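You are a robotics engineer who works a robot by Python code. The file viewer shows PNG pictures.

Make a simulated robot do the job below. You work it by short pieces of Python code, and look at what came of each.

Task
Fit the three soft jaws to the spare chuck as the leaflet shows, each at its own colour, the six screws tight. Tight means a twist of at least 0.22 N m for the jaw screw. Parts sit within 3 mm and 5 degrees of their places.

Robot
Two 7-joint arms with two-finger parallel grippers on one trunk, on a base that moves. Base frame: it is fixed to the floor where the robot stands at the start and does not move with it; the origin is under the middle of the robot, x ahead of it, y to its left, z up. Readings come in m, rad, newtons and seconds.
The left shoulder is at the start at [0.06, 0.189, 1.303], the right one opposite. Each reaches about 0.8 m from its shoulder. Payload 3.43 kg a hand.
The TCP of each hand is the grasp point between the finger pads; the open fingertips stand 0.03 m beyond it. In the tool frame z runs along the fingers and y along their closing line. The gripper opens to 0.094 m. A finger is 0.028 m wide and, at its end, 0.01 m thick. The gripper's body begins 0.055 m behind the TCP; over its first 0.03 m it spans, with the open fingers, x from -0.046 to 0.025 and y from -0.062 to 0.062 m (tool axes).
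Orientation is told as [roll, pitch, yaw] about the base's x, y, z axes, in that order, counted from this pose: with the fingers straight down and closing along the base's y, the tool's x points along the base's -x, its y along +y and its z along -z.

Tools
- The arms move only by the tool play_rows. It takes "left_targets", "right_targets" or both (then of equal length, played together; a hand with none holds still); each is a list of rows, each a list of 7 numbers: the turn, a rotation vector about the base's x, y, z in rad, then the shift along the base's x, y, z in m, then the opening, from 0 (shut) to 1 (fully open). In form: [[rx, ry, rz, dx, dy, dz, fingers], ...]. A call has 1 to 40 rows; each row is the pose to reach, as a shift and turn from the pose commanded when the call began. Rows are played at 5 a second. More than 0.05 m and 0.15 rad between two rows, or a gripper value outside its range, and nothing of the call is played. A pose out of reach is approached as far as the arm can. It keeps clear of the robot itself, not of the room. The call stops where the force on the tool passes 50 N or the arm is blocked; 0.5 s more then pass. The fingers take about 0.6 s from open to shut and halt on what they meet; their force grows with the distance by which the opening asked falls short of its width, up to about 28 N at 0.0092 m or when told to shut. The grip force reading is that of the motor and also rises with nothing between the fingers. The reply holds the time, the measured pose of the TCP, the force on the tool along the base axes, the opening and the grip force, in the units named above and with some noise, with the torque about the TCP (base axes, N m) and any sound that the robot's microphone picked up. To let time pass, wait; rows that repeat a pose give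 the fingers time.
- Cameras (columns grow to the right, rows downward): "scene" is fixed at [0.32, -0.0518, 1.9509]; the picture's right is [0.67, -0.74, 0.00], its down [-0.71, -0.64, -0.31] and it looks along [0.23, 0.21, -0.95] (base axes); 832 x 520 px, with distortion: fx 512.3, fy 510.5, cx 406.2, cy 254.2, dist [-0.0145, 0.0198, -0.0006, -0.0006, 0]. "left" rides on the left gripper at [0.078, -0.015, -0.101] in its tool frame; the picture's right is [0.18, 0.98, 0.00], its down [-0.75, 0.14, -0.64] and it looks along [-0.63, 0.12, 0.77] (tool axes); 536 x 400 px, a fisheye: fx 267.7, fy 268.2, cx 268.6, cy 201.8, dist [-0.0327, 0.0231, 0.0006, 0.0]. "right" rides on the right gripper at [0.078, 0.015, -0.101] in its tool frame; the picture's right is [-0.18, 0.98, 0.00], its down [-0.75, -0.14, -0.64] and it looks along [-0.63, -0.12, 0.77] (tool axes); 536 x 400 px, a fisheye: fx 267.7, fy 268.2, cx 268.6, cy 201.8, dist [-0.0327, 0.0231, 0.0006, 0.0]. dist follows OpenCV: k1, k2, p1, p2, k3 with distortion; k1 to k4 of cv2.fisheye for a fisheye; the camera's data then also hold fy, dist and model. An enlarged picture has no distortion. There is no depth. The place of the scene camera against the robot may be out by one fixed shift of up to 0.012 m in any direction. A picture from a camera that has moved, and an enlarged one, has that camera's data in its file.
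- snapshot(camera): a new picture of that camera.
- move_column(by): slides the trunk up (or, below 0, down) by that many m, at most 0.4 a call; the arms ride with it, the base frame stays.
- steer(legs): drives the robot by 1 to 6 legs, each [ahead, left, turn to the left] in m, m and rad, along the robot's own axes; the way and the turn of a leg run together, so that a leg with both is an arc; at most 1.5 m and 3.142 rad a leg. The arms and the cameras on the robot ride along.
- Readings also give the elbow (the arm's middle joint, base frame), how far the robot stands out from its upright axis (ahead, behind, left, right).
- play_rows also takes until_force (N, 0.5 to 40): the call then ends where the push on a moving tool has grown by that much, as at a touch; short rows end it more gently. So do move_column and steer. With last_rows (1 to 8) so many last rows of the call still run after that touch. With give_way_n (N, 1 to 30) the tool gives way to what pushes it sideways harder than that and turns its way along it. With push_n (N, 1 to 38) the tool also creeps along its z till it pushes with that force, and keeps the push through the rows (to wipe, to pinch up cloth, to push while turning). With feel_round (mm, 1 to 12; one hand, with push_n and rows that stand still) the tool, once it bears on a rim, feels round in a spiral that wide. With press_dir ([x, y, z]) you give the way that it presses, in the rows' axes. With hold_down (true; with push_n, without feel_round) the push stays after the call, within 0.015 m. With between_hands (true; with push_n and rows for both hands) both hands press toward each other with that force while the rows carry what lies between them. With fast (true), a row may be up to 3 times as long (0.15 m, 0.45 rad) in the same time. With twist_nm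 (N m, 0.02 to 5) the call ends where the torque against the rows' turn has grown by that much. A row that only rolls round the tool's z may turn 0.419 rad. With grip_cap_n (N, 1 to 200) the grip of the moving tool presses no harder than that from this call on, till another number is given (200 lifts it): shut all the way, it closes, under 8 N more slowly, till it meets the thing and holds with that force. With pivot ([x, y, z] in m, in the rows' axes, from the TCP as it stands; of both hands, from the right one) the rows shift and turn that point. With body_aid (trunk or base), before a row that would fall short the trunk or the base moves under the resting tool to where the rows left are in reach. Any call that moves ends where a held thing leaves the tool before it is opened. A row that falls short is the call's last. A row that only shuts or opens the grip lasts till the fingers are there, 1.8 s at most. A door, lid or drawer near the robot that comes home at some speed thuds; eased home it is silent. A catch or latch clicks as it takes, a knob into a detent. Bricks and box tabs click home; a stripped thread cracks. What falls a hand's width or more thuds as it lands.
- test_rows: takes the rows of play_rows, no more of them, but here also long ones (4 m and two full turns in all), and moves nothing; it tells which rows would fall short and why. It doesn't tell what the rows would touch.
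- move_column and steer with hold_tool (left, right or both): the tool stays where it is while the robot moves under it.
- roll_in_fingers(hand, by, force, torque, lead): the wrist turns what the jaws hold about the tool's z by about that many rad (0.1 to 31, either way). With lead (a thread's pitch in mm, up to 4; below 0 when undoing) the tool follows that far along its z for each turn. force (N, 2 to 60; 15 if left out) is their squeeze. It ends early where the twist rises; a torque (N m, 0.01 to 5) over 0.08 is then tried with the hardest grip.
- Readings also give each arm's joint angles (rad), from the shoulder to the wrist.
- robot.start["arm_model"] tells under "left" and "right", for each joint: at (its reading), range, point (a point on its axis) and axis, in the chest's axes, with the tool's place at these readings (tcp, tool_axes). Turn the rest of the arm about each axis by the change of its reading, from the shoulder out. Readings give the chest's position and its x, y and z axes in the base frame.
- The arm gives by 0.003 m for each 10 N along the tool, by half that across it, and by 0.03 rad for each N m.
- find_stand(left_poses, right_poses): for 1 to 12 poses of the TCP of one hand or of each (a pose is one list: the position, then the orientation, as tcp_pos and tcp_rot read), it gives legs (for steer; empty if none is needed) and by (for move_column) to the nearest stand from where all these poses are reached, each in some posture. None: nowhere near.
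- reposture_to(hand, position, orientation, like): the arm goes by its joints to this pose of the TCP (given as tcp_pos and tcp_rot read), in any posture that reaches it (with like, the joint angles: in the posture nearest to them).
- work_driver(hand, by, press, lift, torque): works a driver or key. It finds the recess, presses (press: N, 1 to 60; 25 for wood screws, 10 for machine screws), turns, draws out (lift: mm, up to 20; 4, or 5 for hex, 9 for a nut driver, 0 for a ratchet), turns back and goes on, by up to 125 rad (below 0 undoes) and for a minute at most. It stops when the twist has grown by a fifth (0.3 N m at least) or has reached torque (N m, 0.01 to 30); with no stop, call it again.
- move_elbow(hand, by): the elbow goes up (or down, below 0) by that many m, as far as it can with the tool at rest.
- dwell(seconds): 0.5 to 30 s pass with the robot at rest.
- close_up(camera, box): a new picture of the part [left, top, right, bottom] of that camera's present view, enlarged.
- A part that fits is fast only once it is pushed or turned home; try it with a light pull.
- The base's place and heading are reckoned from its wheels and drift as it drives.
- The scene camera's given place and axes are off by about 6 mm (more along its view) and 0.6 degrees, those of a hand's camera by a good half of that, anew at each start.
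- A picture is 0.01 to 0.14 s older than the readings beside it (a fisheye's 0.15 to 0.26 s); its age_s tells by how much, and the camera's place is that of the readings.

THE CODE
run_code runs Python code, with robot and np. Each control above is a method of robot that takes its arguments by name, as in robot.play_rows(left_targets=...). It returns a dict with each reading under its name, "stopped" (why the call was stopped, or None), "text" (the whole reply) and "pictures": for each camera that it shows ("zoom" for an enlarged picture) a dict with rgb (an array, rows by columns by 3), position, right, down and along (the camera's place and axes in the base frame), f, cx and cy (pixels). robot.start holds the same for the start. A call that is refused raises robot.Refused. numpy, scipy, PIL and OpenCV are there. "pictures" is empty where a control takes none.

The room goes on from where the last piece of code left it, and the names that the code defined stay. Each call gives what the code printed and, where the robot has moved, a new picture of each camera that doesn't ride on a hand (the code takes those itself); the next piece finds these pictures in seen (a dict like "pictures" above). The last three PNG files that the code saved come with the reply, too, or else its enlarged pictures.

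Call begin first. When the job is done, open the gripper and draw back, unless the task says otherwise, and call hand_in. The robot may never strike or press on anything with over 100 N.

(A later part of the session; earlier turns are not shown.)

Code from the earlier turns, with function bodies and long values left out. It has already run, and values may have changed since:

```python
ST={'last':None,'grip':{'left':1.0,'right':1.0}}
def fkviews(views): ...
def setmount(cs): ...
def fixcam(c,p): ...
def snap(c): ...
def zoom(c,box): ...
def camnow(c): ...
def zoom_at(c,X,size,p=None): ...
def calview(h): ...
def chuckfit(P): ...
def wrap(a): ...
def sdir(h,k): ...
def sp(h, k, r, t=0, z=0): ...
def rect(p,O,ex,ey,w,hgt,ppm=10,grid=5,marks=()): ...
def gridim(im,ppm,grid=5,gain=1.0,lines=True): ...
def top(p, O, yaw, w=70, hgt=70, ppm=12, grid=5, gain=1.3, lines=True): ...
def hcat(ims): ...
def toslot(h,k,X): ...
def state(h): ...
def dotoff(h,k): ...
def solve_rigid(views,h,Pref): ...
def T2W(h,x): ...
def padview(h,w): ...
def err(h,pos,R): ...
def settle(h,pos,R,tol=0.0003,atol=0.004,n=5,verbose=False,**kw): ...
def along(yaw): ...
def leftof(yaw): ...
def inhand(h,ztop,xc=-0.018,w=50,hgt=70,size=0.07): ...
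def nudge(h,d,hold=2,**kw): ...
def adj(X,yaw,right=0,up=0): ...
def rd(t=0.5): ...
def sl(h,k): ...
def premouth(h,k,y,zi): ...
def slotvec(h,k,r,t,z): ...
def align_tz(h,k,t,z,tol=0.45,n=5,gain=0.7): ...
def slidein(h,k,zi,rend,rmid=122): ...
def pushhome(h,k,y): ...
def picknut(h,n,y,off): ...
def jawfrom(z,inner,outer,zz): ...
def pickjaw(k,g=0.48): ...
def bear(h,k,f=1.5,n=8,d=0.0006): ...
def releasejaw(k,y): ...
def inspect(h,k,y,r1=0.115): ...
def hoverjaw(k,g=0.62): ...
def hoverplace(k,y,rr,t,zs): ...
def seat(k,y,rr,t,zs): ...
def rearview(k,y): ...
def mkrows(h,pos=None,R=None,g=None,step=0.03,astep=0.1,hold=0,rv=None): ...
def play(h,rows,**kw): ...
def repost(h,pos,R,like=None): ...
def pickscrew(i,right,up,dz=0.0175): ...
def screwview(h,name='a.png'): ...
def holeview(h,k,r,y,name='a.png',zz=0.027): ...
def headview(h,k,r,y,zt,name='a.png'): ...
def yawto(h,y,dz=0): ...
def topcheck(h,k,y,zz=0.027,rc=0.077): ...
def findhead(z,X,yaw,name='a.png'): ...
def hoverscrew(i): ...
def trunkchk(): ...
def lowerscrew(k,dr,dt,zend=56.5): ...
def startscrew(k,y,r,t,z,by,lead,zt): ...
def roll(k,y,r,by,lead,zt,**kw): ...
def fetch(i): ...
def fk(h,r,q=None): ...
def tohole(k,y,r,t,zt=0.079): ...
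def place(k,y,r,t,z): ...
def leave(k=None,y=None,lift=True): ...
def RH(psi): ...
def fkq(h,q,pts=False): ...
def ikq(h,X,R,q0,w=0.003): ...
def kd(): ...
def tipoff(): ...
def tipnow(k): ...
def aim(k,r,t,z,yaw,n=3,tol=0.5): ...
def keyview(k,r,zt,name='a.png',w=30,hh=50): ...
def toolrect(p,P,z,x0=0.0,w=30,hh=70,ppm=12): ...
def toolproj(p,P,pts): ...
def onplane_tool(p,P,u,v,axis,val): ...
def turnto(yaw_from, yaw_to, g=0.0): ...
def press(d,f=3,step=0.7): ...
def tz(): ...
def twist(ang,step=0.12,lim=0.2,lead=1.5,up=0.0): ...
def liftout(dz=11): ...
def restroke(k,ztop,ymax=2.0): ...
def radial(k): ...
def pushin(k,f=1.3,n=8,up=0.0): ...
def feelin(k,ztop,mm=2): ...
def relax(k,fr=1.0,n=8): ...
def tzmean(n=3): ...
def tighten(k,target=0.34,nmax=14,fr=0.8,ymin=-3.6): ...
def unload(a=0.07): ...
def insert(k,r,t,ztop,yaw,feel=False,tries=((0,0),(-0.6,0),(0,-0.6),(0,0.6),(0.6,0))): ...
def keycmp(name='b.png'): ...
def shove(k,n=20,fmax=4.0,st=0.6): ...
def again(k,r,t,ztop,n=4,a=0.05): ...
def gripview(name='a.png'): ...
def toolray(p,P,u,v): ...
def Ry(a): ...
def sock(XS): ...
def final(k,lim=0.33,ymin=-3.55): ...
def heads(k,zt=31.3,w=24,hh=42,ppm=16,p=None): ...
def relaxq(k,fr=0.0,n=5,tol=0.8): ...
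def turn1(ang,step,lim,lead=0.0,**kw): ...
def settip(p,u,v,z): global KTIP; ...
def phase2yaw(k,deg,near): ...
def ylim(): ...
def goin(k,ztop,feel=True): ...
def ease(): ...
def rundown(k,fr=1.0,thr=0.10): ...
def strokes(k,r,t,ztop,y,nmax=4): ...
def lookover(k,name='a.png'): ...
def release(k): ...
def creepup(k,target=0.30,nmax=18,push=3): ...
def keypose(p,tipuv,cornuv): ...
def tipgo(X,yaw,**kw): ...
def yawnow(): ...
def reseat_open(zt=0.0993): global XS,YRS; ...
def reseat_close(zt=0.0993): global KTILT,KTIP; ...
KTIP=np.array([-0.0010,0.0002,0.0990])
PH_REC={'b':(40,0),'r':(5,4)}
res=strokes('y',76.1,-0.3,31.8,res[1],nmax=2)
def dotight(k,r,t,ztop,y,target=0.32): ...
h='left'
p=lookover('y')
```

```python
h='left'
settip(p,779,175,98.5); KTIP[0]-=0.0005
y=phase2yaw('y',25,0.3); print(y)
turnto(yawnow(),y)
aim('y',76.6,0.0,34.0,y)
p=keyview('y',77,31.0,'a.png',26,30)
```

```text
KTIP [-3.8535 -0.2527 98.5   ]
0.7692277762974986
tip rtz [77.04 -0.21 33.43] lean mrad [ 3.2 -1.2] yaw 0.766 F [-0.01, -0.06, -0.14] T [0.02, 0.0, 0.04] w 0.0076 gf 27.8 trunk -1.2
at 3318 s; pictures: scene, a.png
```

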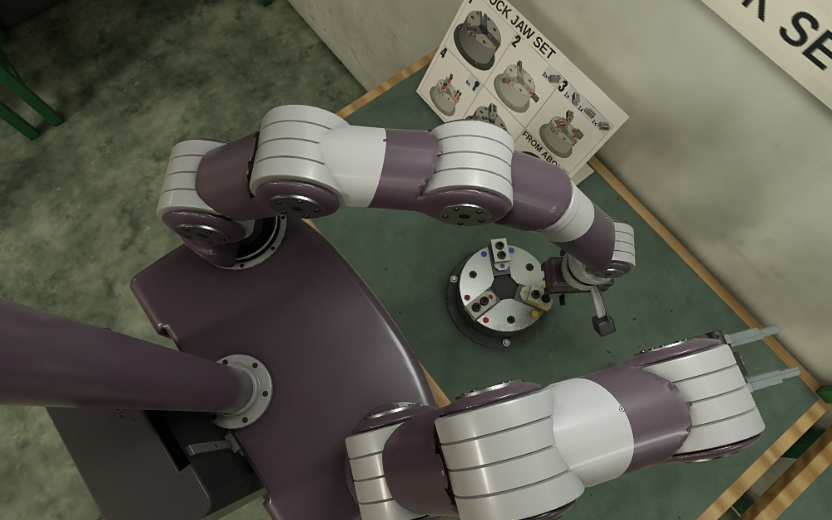

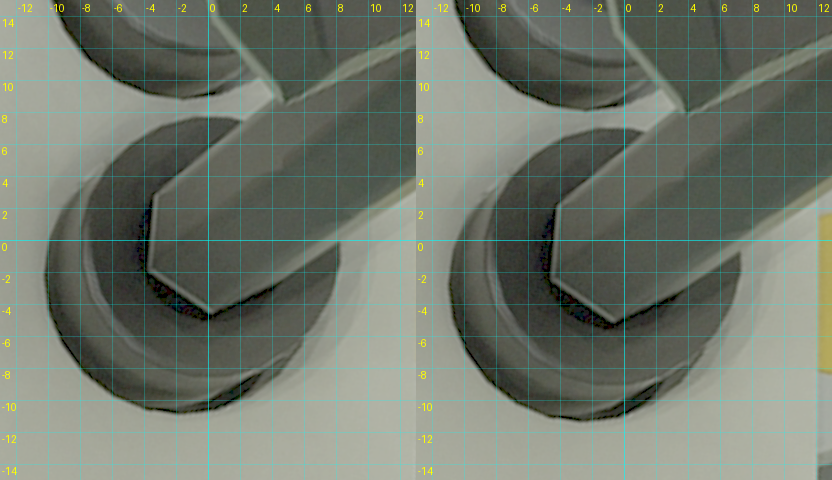

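```python
h='left'
s=goin('y',31.0,feel=True)
if s is not None:
    relaxq('y')
    ok,hist=creepup('y',0.33); print(ok,hist)
    YYO=release('y')
    p=lookover('y')
else:
    play(h,[[0,0,0,0,0,0.003,0.0]]*3); p=keyview('y',77,31.3,'a.png',26,30)
```

```text
tip rtz [77.43  0.16 31.25] lean mrad [ 3.1 -1.2] yaw 0.766 F [0.05, -0.26, 0.2] T [0.0, 0.03, 0.02] w 0.0076 gf 27.8 trunk -1.2
tip rtz [77.36  0.08 30.52] lean mrad [ 6.2 -4. ] yaw 0.765 F [0.95, -0.38, 2.82] T [-0.06, -0.02, -0.02] w 0.0076 gf 28.1 trunk -1.1
  feel: stopped in row 3 (left hand): it sank and bears again, or is held from two sides; the commanded pose is now the measured one [0.0018, -0.0017, -0.0061] 3334.9
tip rtz [77.28 -0.35 23.72] lean mrad [ 1.6 20.9] yaw 0.769 F [-0.34, 0.74, 0.08] T [0.08, 0.01, -0.02] w 0.0076 gf 27.2 trunk -0.2
  IN by feel
yaw 0.62 turned 0.15 Tz -0.03->0.04 F [-0.1, 0.3, 4.0] w 0.0076 z 20.8   
yaw 0.37 turned 0.25 Tz 0.01->0.05 F [0.4, -0.7, 3.1] w 0.0076 z 20.4   
yaw 0.12 turned 0.25 Tz 0.08->0.15 F [1.6, -1.0, 3.0] w 0.0076 z 21.1   
yaw -0.12 turned 0.24 Tz 0.12->0.15 F [2.2, -0.6, 0.8] w 0.0077 z 20.4   
yaw -0.37 turned 0.24 Tz 0.09->0.22 F [2.6, 0.6, 1.4] w 0.0077 z 21.2   
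yaw -0.52 turned 0.15 Tz 0.20->0.38 F [2.5, -2.7, -5.7] w 0.0078 z 21.1   
yaw -0.62 turned 0.10 Tz 0.39->0.42 F [5.3, -3.0, -6.2] w 0.008 z 21.2   
yaw -0.72 turned 0.10 Tz 0.28->0.29 F [2.6, -2.9, -6.0] w 0.0076 z 21.2   
yaw -0.82 turned 0.10 Tz 0.26->0.34 F [-3.6, 0.6, 10.8] w 0.0082 z 20.7   
yaw -0.91 turned 0.10 Tz 0.29->0.42 F [-2.0, 0.5, 12.3] w 0.0083 z 20.9   
True [0.01, 0.08, 0.12, 0.09, 0.2, 0.32, 0.3, 0.32, 0.32, 0.36]
tip rtz [79.15 -2.35 24.03] lean mrad [16.  -3.2] yaw -0.850 F [-0.62, 0.27, 2.27] T [0.1, 0.11, 0.02] w 0.0077 gf 27.7 trunk 0.6
LIFT STOP stopped in row 4 (left hand): the force on the tool changed by as much as was asked; the commanded pose now lies on the row's line, as far along as the tool got
at 3397 s; pictures: scene, a.png, b.png
```

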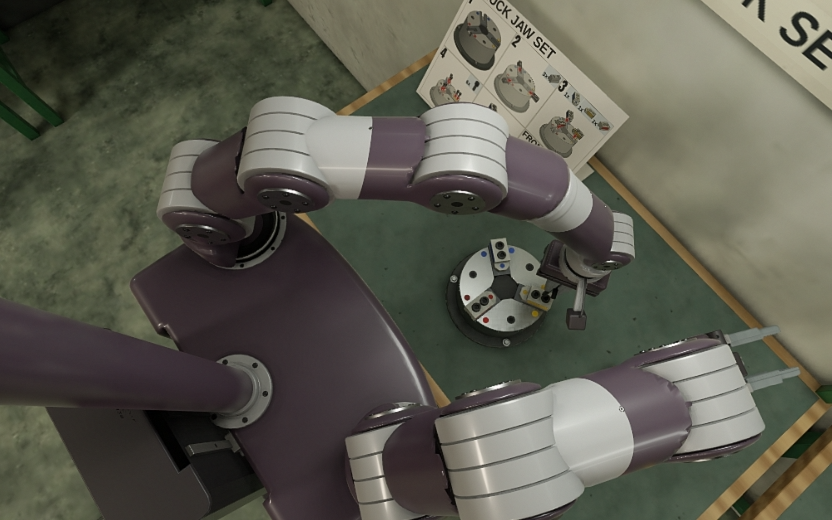

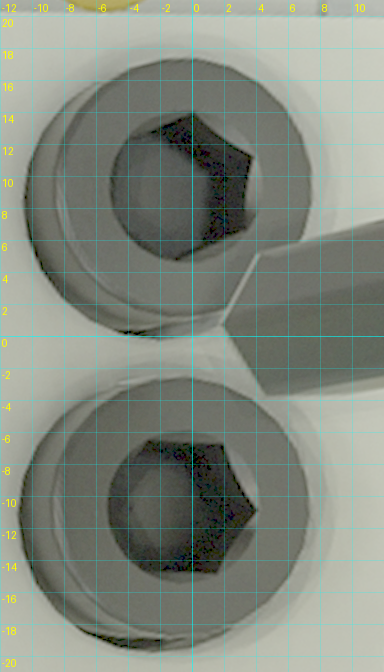

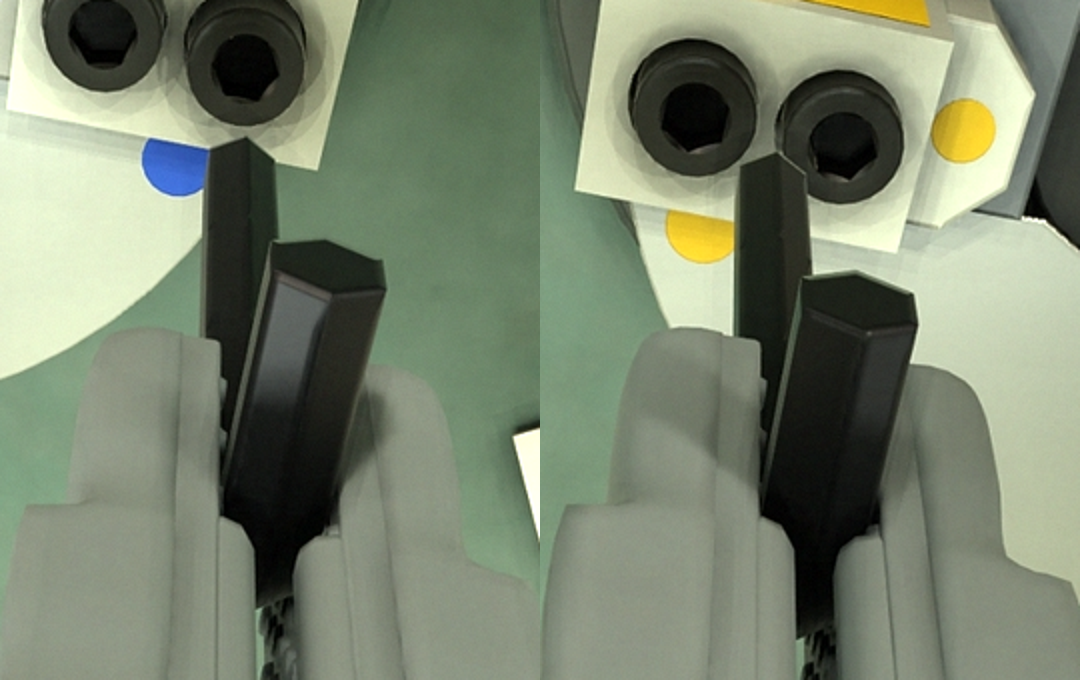

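```python
h='left'
settip(p,777,153,98.5); KTIP[0]-=0.0005
y=phase2yaw('y',23,0.3); print(y)
turnto(yawnow(),y)
aim('y',57.0,0.0,34.0,y)
p=keyview('y',57,31.0,'a.png',26,30)
```

```text
KTIP [-1.2279 -0.9886 98.5   ]
0.734321191257612
tip rtz [56.95 -0.44 33.49] lean mrad [-0.8 -8.1] yaw 0.729 F [-0.48, 0.24, -0.24] T [-0.01, 0.01, 0.03] w 0.0076 gf 27.9 trunk -0.3
at 3410 s; pictures: scene, a.png
```

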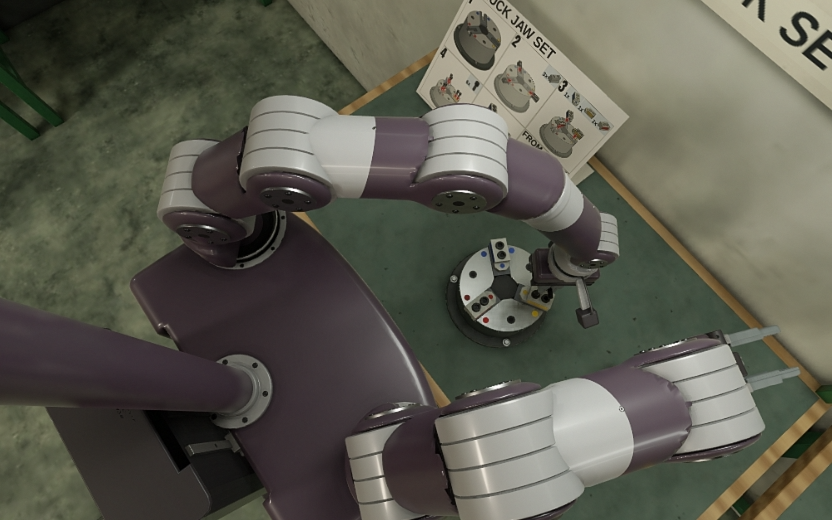

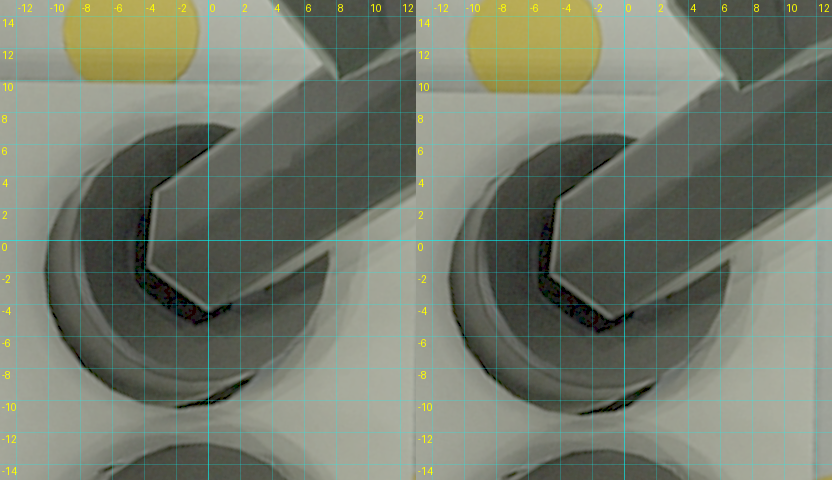

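```python
h='left'
s=goin('y',31.0,feel=True)
if s is not None:
    relaxq('y')
    ok,hist=creepup('y',0.32); print(ok,hist)
    YYI=release('y')
    p=lookover('y')
else:
    play(h,[[0,0,0,0,0,0.003,0.0]]*3); p=keyview('y',57,31.3,'a.png',26,30)
```

```text
tip rtz [57.33 -0.87 24.85] lean mrad [ 1.5 -9.9] yaw 0.730 F [0.43, -0.59, 0.45] T [-0.03, -0.03, 0.03] w 0.0076 gf 27.7 trunk -0.3
  IN
yaw 0.59 turned 0.14 Tz 0.03->0.20 F [-0.7, 0.9, -1.7] w 0.0076 z 20.9   
yaw 0.44 turned 0.14 Tz 0.20->0.38 F [0.5, -1.5, -6.7] w 0.0081 z 21.2   
yaw 0.34 turned 0.10 Tz 0.27->0.38 F [-1.8, 0.5, 16.2] w 0.008 z 21.0   
True [0.2, 0.31, 0.33]
tip rtz [57.74 -1.39 25.26] lean mrad [ -2.4 -11.8] yaw 0.414 F [0.72, -0.17, -0.58] T [-0.09, -0.01, 0.0] w 0.0076 gf 28.5 trunk -0.4
at 3444 s; pictures: scene, a.png, b.png
```

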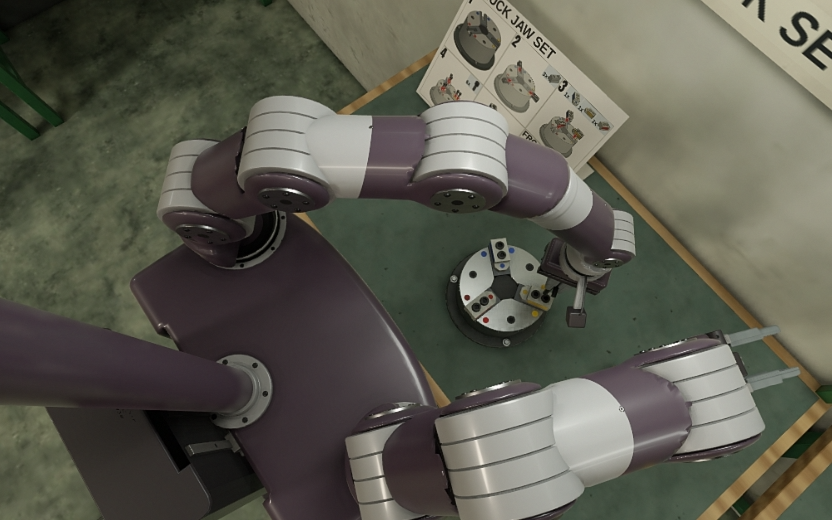

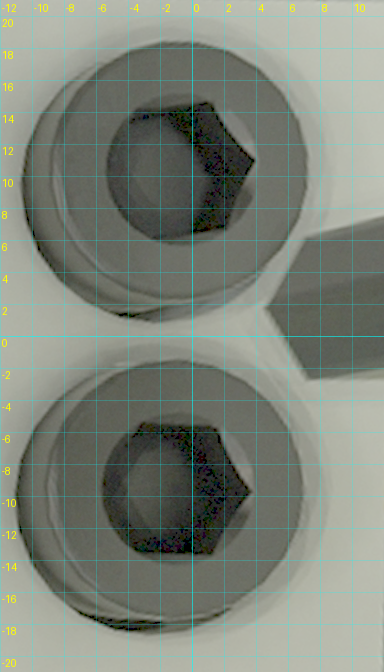

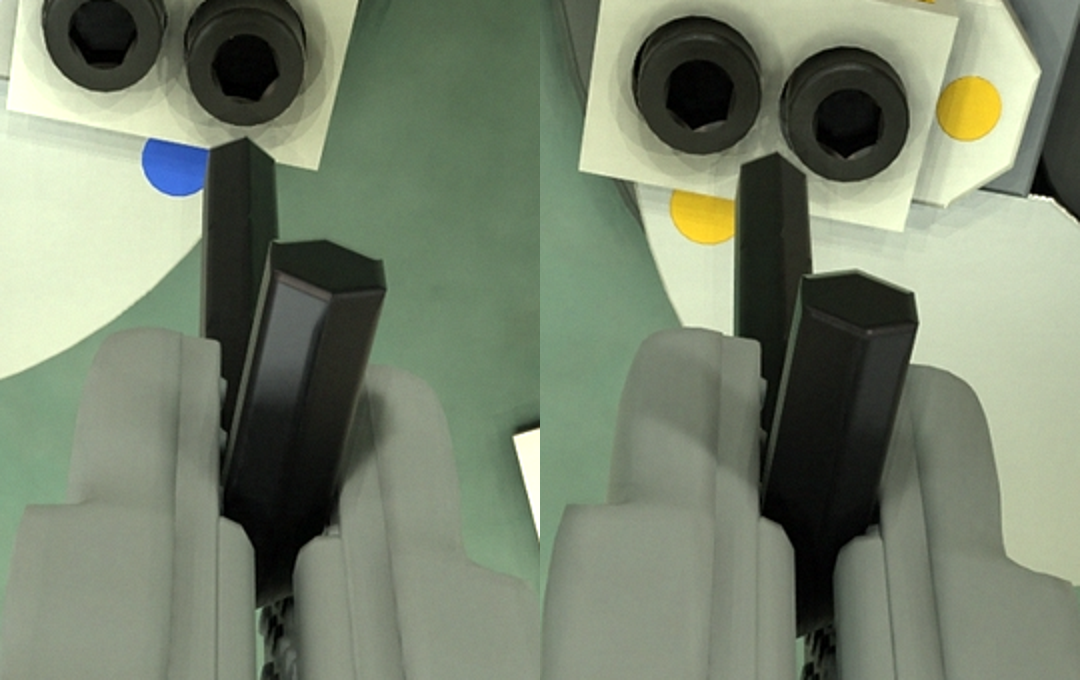

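```python
h='left'
settip(p,777,152,98.5); KTIP[0]-=0.0005
PH_REC['y']=(7,0)
def tour(ks='rby'):
    ims=[]
    for k in ks:
        y0=yawnow()
        X=T2W('left',KTIP); X[2]=sp('left',k,0,0,0.075)[2]; tipgo(X,y0,step=0.01)
        tipgo(sp('left',k,0.067,0,0.075),y0,step=0.02)
        yk=wrap(sdir('left',k)+np.pi)
        cands=[yk+np.pi/2+n*np.pi for n in (-2,-1,0,1)]; lo,hi=ylim(); y=min([c for c in cands if lo<c<hi],key=lambda c:abs(c-y0))
        turnto(y0,y); tipgo(sp('left',k,0.067,0,0.058),y,step=0.005,hold=3); rd(0.5)
        im,p=heads(k,31.3); ims.append(im)
    hcat(ims).save('a.png')
tour('rby')
```

```text
KTIP [-1.1077 -1.011  98.5   ]
at 3480 s; pictures: scene, a.png
```

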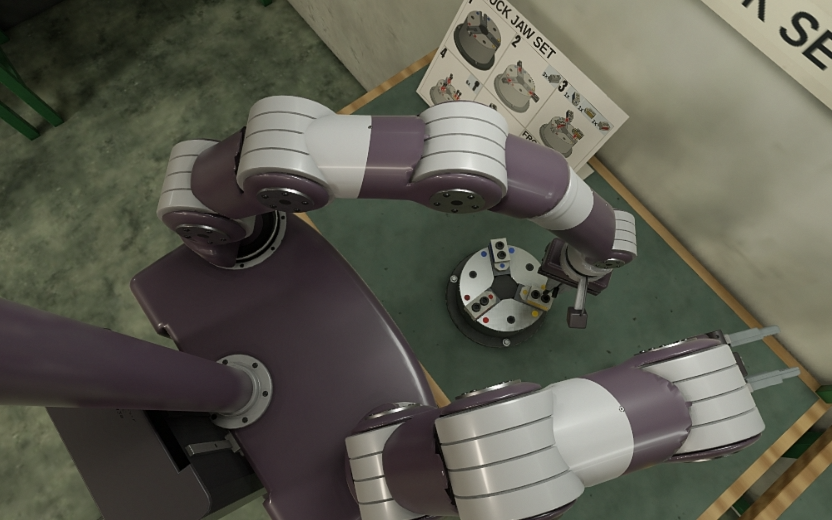

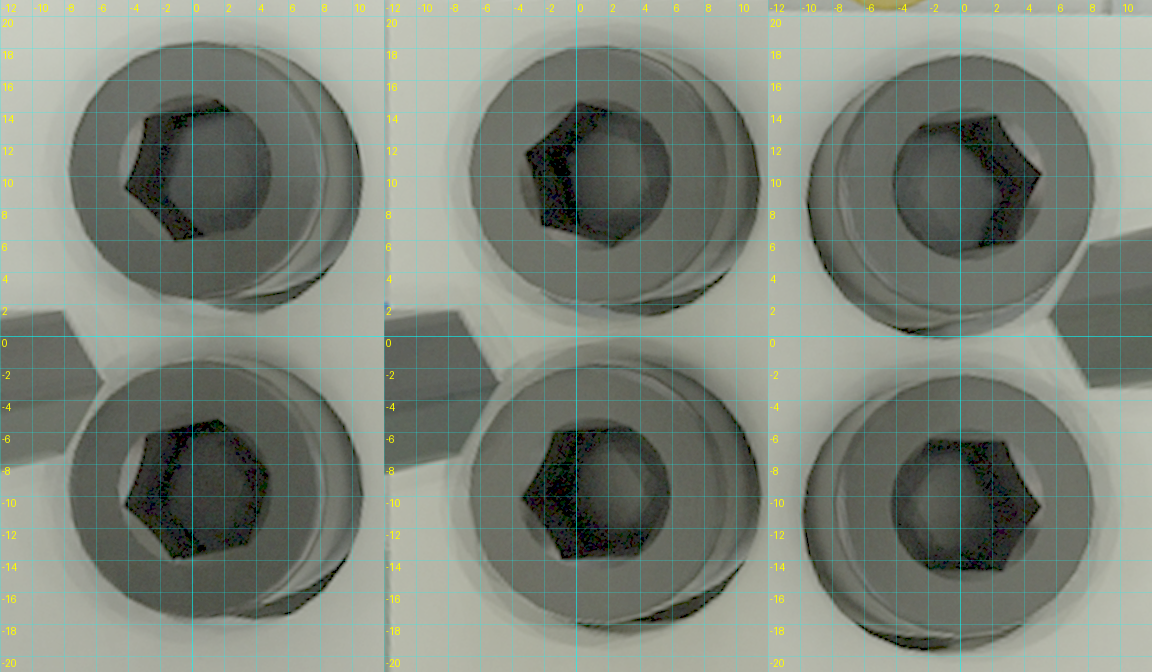

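```python
h='left'
y0=yawnow()
X=T2W('left',KTIP); X[2]=sp('left','y',0,0,0.075)[2]; tipgo(X,y0,step=0.01)
tipgo(sp('left','r',0.057,0,0.075),y0,step=0.02)
y=phase2yaw('r',14,-1.3); print(y)
turnto(yawnow(),y)
aim('r',56.8,0.2,34.0,y)
p=keyview('r',57,31.3,'a.png',26,30)
```

```text
-1.5171535438150725
tip rtz [57.5  -0.25 35.19] lean mrad [-4.8 -5. ] yaw -1.516 F [0.48, 0.11, -0.32] T [-0.06, 0.01, 0.01] w 0.0076 gf 27.6 trunk -0.9
at 3500 s; pictures: scene, a.png
```

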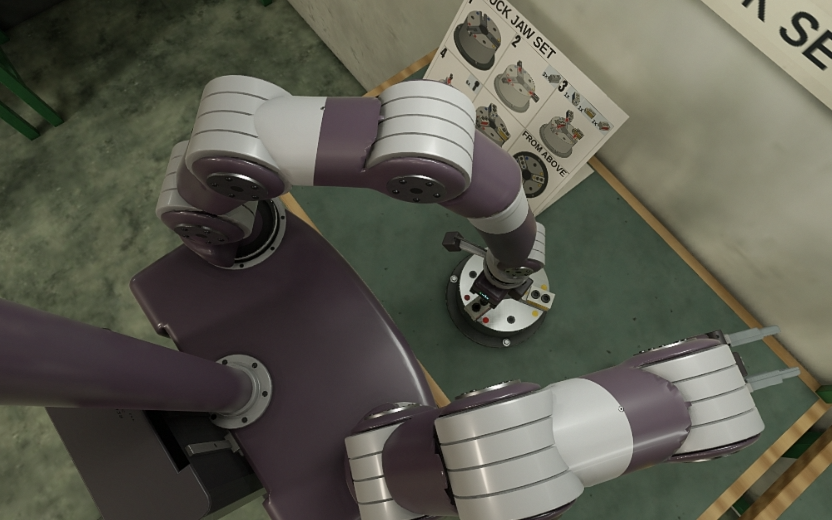

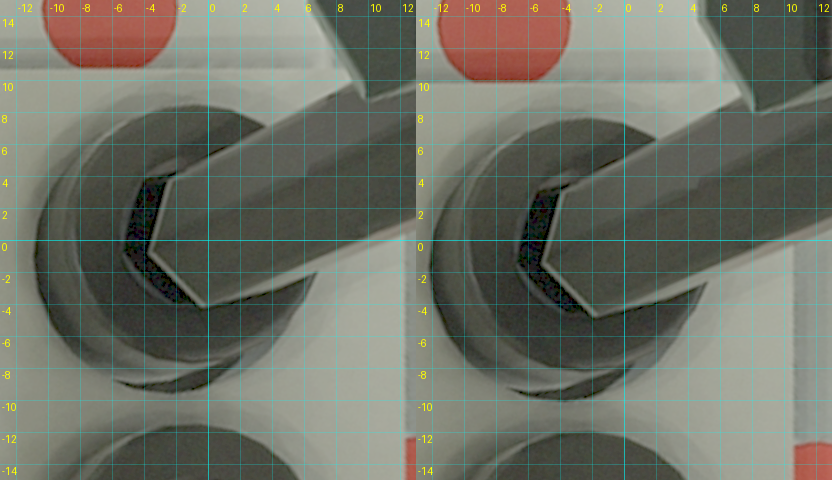

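```python
h='left'
play(h,[[0,0,0,*slotvec(h,'r',-0.5,0,-0.3),0.0]]*3)
def creep2(k,target=0.36,nmax=8):
    hist=[]
    for i in range(nmax):
        r=turn1(0.13 if i==0 else 0.08,0.04,1.0,push_n=3); t1=tz()
        rd(0.5); t=tzmean(2); hist.append((t1,round(t,2)))
        if t>=target or (t1+t)/2>=target+0.01: return True,hist
        if ST['last']['left_gripper_width']>0.0087: print('key twisting'); return None,hist
        Fr,Ft=radial(k)
        if np.hypot(Fr,Ft)>2.5: relaxq(k,0.0,n=2)
    return False,hist
s=goin('r',31.3,feel=True)
if s is not None:
    relaxq('r')
    print(creep2('r'))
    YRI=release('r')
    p=lookover('r')
else:
    play(h,[[0,0,0,0,0,0.003,0.0]]*3); p=keyview('r',57,31.3,'a.png',26,30)
```

```text
tip rtz [57.41 -0.22 25.17] lean mrad [-5.7 -3.2] yaw -1.516 F [0.0, 0.21, -0.28] T [0.09, -0.03, -0.01] w 0.0076 gf 27.8 trunk -1.9
  IN
yaw -1.64 turned 0.12 Tz -0.01->0.36 F [0.3, 2.5, 6.8] w 0.0077 z 21.1   
yaw -1.72 turned 0.08 Tz 0.23->0.33 F [-1.2, 1.9, 4.6] w 0.0077 z 22.3   
yaw -1.79 turned 0.07 Tz 0.29->0.42 F [1.2, -1.7, 3.8] w 0.008 z 21.9   
(True, [(0.36, 0.27), (0.33, 0.3), (0.42, 0.39)])
tip rtz [58.   -0.22 24.14] lean mrad [-6.  -5.5] yaw -1.690 F [0.55, -0.12, 6.17] T [-0.05, 0.03, 0.01] w 0.0077 gf 28.0 trunk -0.6
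at 3538 s; pictures: scene, a.png, b.png
```

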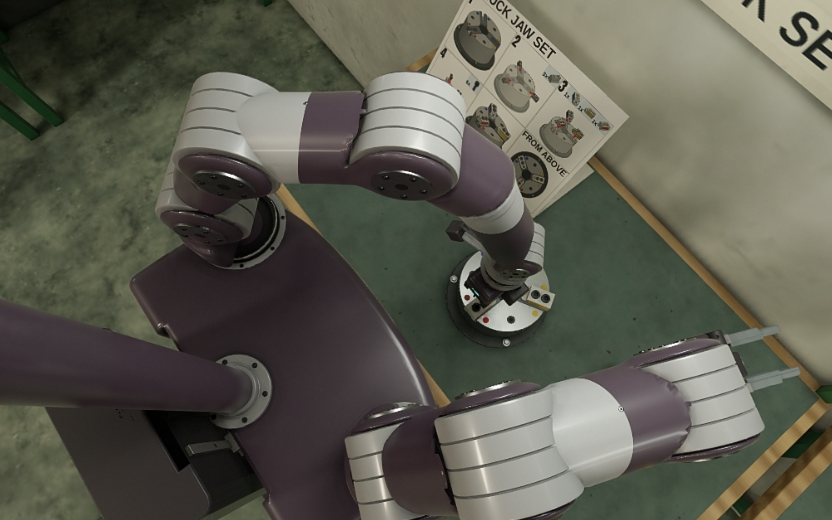

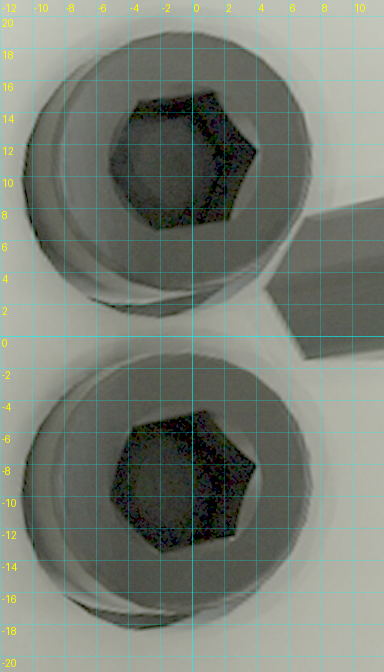

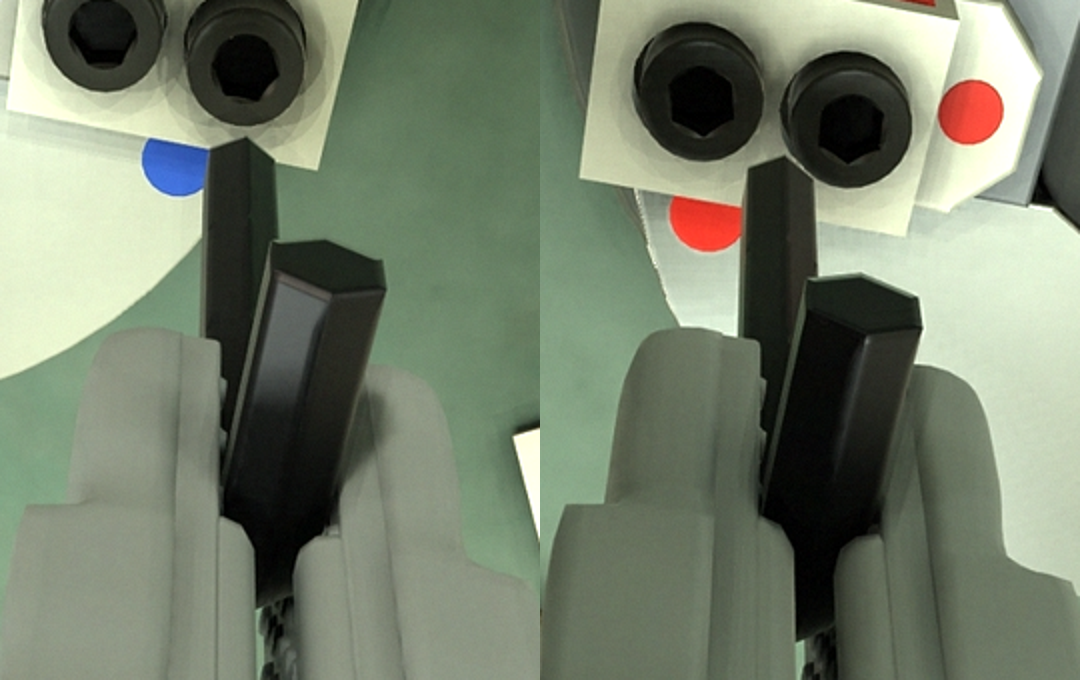

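```python
h='left'
settip(p,784,155,98.5); KTIP[0]-=0.0005
y=phase2yaw('r',13,-1.5); print(y)
turnto(yawnow(),y)
aim('r',76.4,0.1,34.0,y)
p=keyview('r',77,31.3,'a.png',26,30)
```

```text
KTIP [-1.3185 -0.1195 98.5   ]
-1.5346068363350156
tip rtz [76.09 -0.51 33.43] lean mrad [0.3 2.4] yaw -1.537 F [-0.42, -0.14, -0.6] T [0.01, -0.01, 0.03] w 0.0077 gf 27.7 trunk -2.0
at 3552 s; pictures: scene, a.png
```

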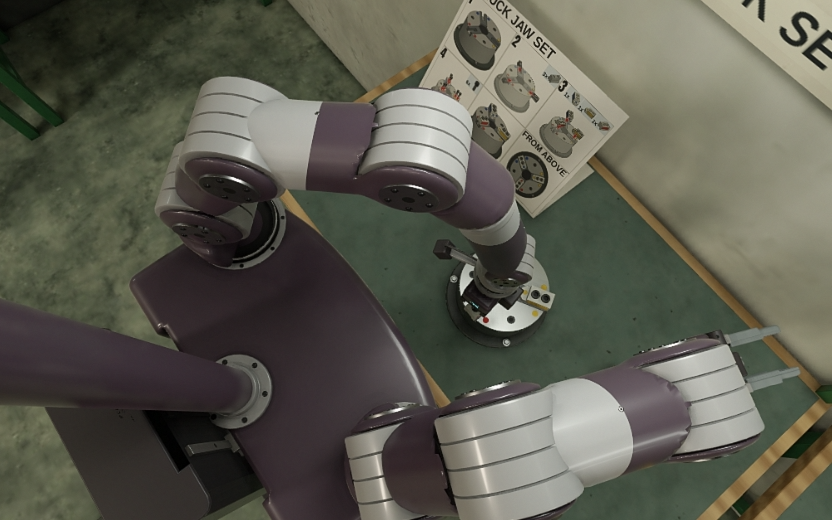

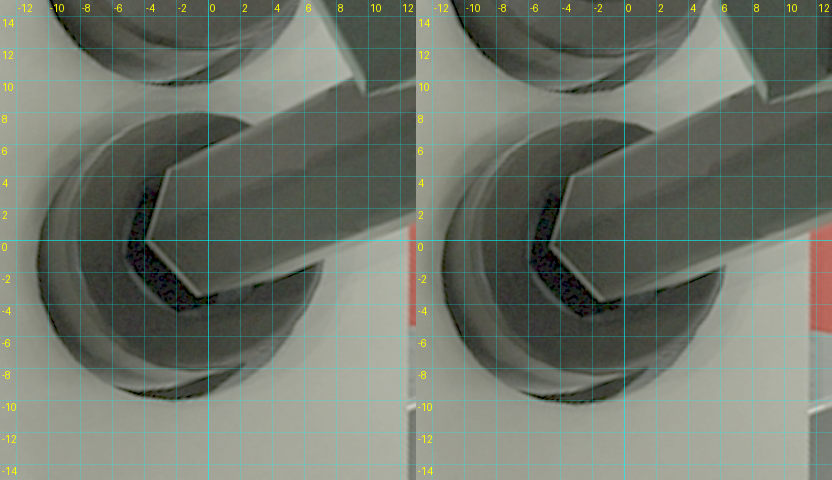

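```python
h='left'
play(h,[[0,0,0,*slotvec(h,'r',0.4,0.4,-0.3),0.0]]*3)
s=goin('r',31.3,feel=True)
if s is not None:
    relaxq('r')
    print(creep2('r'))
    YRO=release('r')
    tour('rby'); p=gripview('b.png')
else:
    play(h,[[0,0,0,0,0,0.003,0.0]]*3); p=keyview('r',77,31.3,'a.png',26,30)
```

```text
tip rtz [76.45  0.92 29.45] lean mrad [0.3 2.4] yaw -1.535 F [-0.06, 0.04, -0.1] T [-0.02, 0.03, -0.01] w 0.0077 gf 28.1 trunk -1.0
tip rtz [76.27  0.97 29.9 ] lean mrad [ 6.3 -1.3] yaw -1.537 F [0.04, 0.52, 3.72] T [0.04, 0.02, -0.06] w 0.0077 gf 27.9 trunk -0.9
  feel: stopped in row 3 (left hand): it sank and bears again, or is held from two sides; the commanded pose is now the measured one [0.0007, -0.0021, -0.0058] 3570.6
tip rtz [75.71 -0.99 23.89] lean mrad [4.5 0.2] yaw -1.537 F [-0.21, 0.42, -0.48] T [-0.02, 0.01, -0.02] w 0.0077 gf 27.5 trunk -1.0
  IN by feel
yaw -1.66 turned 0.12 Tz -0.02->0.22 F [-0.5, 2.1, -1.5] w 0.0076 z 20.9   
yaw -1.74 turned 0.08 Tz 0.18->0.23 F [-0.2, 0.2, -2.3] w 0.0077 z 27.1   
yaw -1.83 turned 0.08 Tz 0.23->0.34 F [2.8, -3.2, -3.4] w 0.0076 z 25.7   
yaw -1.90 turned 0.07 Tz 0.29->0.33 F [0.4, -3.3, -8.6] w 0.0079 z 25.8   
yaw -1.98 turned 0.08 Tz 0.31->0.38 F [1.8, -3.7, -6.8] w 0.008 z 25.8   
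yaw -2.06 turned 0.08 Tz 0.29->0.39 F [2.2, 2.3, 14.3] w 0.0081 z 25.7   
yaw -2.14 turned 0.08 Tz 0.35->0.46 F [3.0, 2.7, 12.1] w 0.0082 z 25.6   
(True, [(0.22, 0.2), (0.23, 0.27), (0.34, 0.29), (0.33, 0.31), (0.38, 0.31), (0.39, 0.34), (0.46, 0.4)])
tip rtz [75.43  1.15 27.92] lean mrad [-0.2 -2.9] yaw -2.032 F [-0.82, -0.21, 0.01] T [0.03, 0.09, 0.0] w 0.0075 gf 28.2 trunk -0.8
at 3636 s; pictures: scene, a.png, b.png
```

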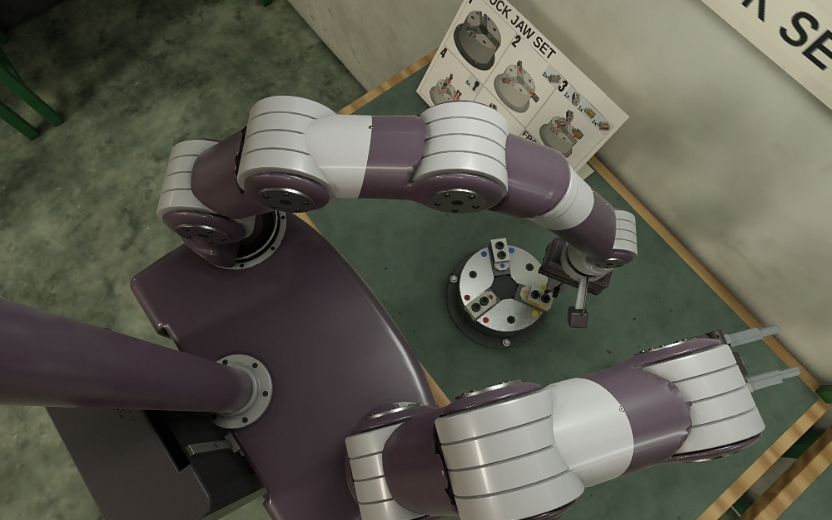

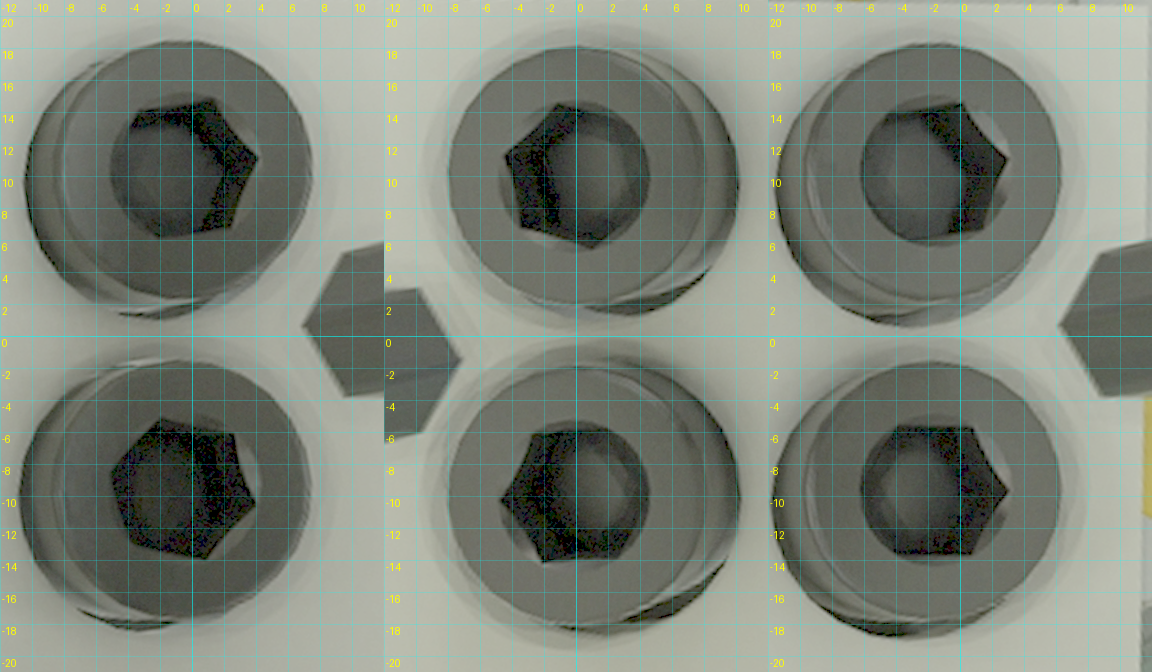

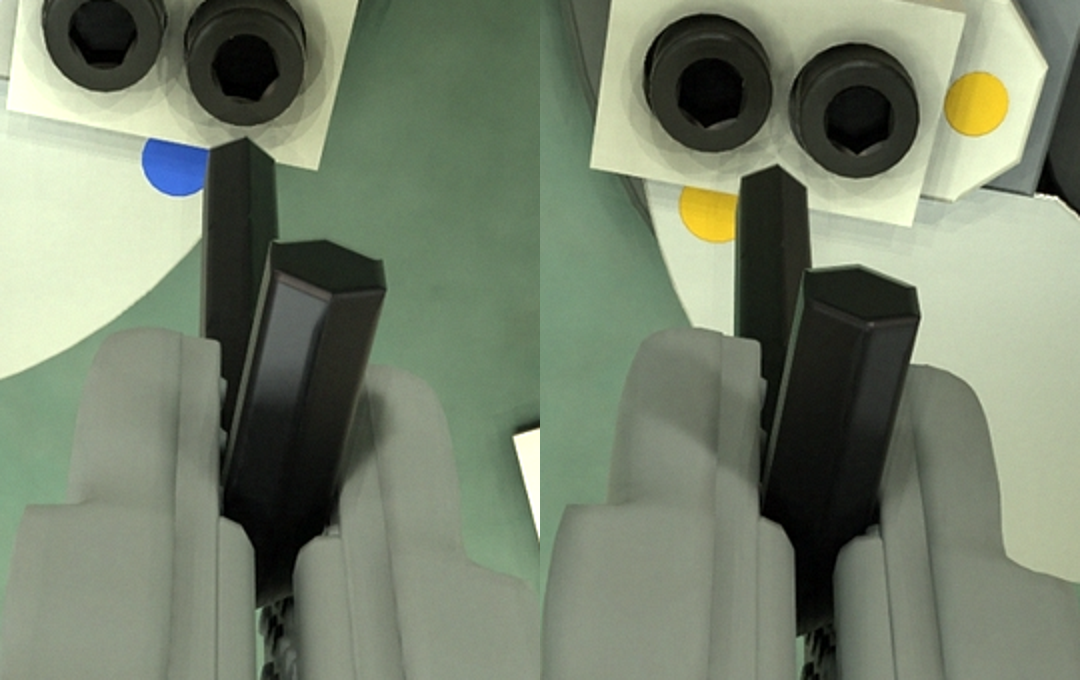

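```python
h='left'
settip(p,777,164,98.5); KTIP[0]-=0.0005
def check(k,r,t,phase,near,target=0.35):
    y=phase2yaw(k,phase,near)
    y0=yawnow(); s=toslot('left',k,T2W('left',KTIP))
    if abs(s[1])>15 or not 40<s[0]<95:
        X=T2W('left',KTIP); X[2]=sp('left',k,0,0,0.075)[2]; tipgo(X,y0,step=0.01)
        tipgo(sp('left',k,r/1e3,0,0.075),y0,step=0.02)
    turnto(yawnow(),y)
    aim(k,r,t,33.8,y)
    s=goin(k,31.0,feel=True)
    if s is None:
        play('left',[[0,0,0,0,0,0.002*i,0.0] for i in range(1,5)])
    else:
        relaxq(k); print(creep2(k,target)); release(k)
    return lookover(k)
p=check('y',76.8,0.0,0,0.3)
```

```text
KTIP [-2.5567 -0.7403 98.5   ]
tip rtz [76.59 -0.02 35.02] lean mrad [-0.9  2. ] yaw 0.334 F [-0.04, -0.36, -0.19] T [0.02, 0.0, -0.01] w 0.0075 gf 27.9 trunk -1.0
tip rtz [76.71  0.98 31.31] lean mrad [-1.5  2.9] yaw 0.333 F [0.32, -0.41, -0.2] T [0.0, 0.0, -0.02] w 0.0075 gf 27.5 trunk -2.0
tip rtz [75.28  0.91 30.3 ] lean mrad [1.  3.1] yaw 0.336 F [-0.66, 0.68, 3.09] T [-0.04, -0.03, -0.01] w 0.0075 gf 28.5 trunk -1.9
  feel: stopped in row 3 (left hand): it sank and bears again, or is held from two sides; the commanded pose is now the measured one [0.0006, -0.0015, -0.0059] 3659.5
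tip rtz [78.18 -2.28 24.7 ] lean mrad [32.8 -1.4] yaw 0.339 F [-0.48, 0.84, 0.63] T [0.05, 0.01, -0.01] w 0.0075 gf 28.2 trunk -2.0
  IN by feel
yaw 0.22 turned 0.12 Tz -0.03->0.36 F [-0.6, -0.3, 3.2] w 0.0076 z 21.3   
yaw 0.15 turned 0.07 Tz 0.25->0.40 F [-1.7, -0.1, 9.9] w 0.0077 z 22.0   
(True, [(0.36, 0.29), (0.4, 0.35)])
tip rtz [77.78 -3.43 25.38] lean mrad [31.5 -4.8] yaw 0.211 F [-0.23, 0.51, 3.43] T [0.08, 0.05, 0.02] w 0.0077 gf 28.1 trunk 0.6
at 3683 s; pictures: scene, a.png, b.png
```

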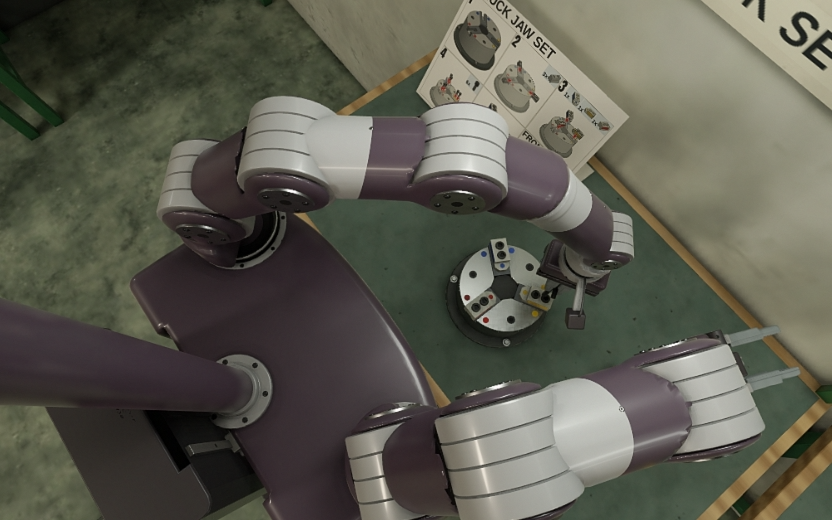

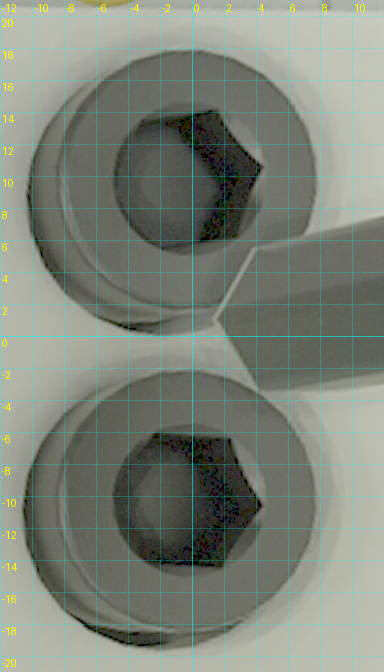

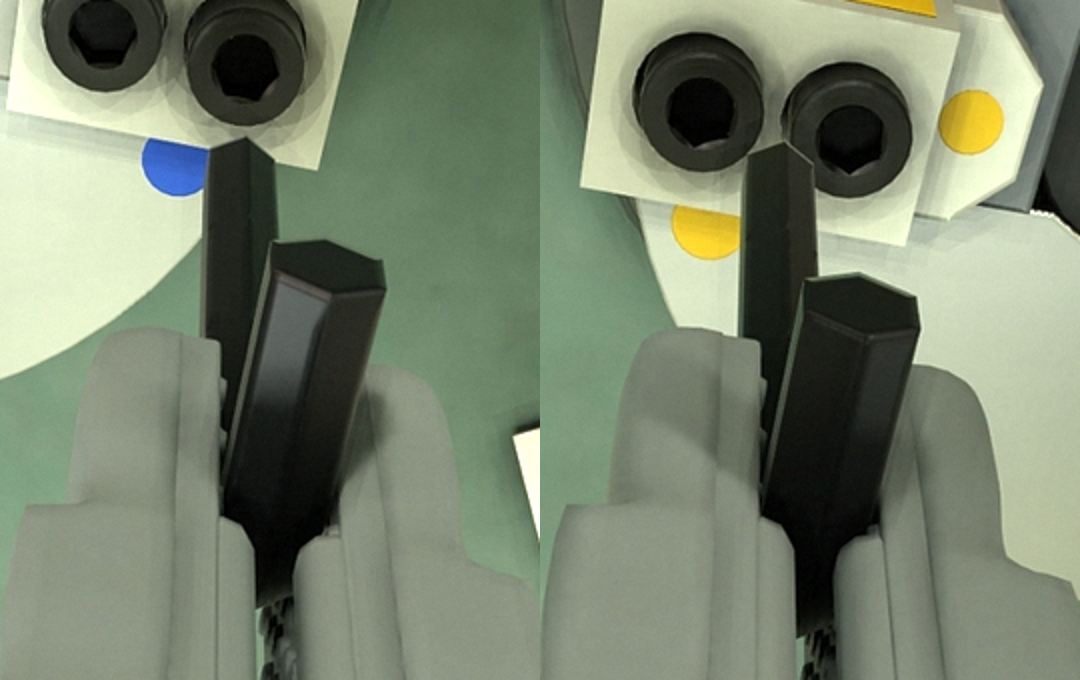

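```python
h='left'
settip(p,783,142,98.5); KTIP[0]-=0.0005
p=check('y',57.0,-0.4,9,0.4)
```

```text
KTIP [ 0.2178 -0.5318 98.5   ]
tip rtz [57.27 -0.81 33.62] lean mrad [-6.4 -1. ] yaw 0.489 F [-0.06, -0.32, -0.28] T [0.0, 0.02, -0.04] w 0.0077 gf 27.9 trunk 0.5
tip rtz [57.43 -0.94 25.6 ] lean mrad [-3.3  0.1] yaw 0.491 F [0.77, -0.05, 0.21] T [0.03, -0.21, 0.04] w 0.0077 gf 28.3 trunk 0.5
  IN
yaw 0.37 turned 0.12 Tz 0.04->0.34 F [-4.7, 3.6, 13.5] w 0.0076 z 21.5   
yaw 0.30 turned 0.07 Tz 0.30->0.37 F [-0.8, 0.0, 9.5] w 0.008 z 20.6   
yaw 0.21 turned 0.08 Tz 0.28->0.39 F [-1.5, 0.2, 8.1] w 0.0081 z 21.0   
(True, [(0.34, 0.24), (0.37, 0.32), (0.39, 0.36)])
tip rtz [56.17  0.95 22.43] lean mrad [-6.1 -3.2] yaw 0.282 F [0.2, -0.23, -0.03] T [0.02, -0.04, 0.01] w 0.0074 gf 28.0 trunk -3.3
at 3727 s; pictures: scene, a.png, b.png
```

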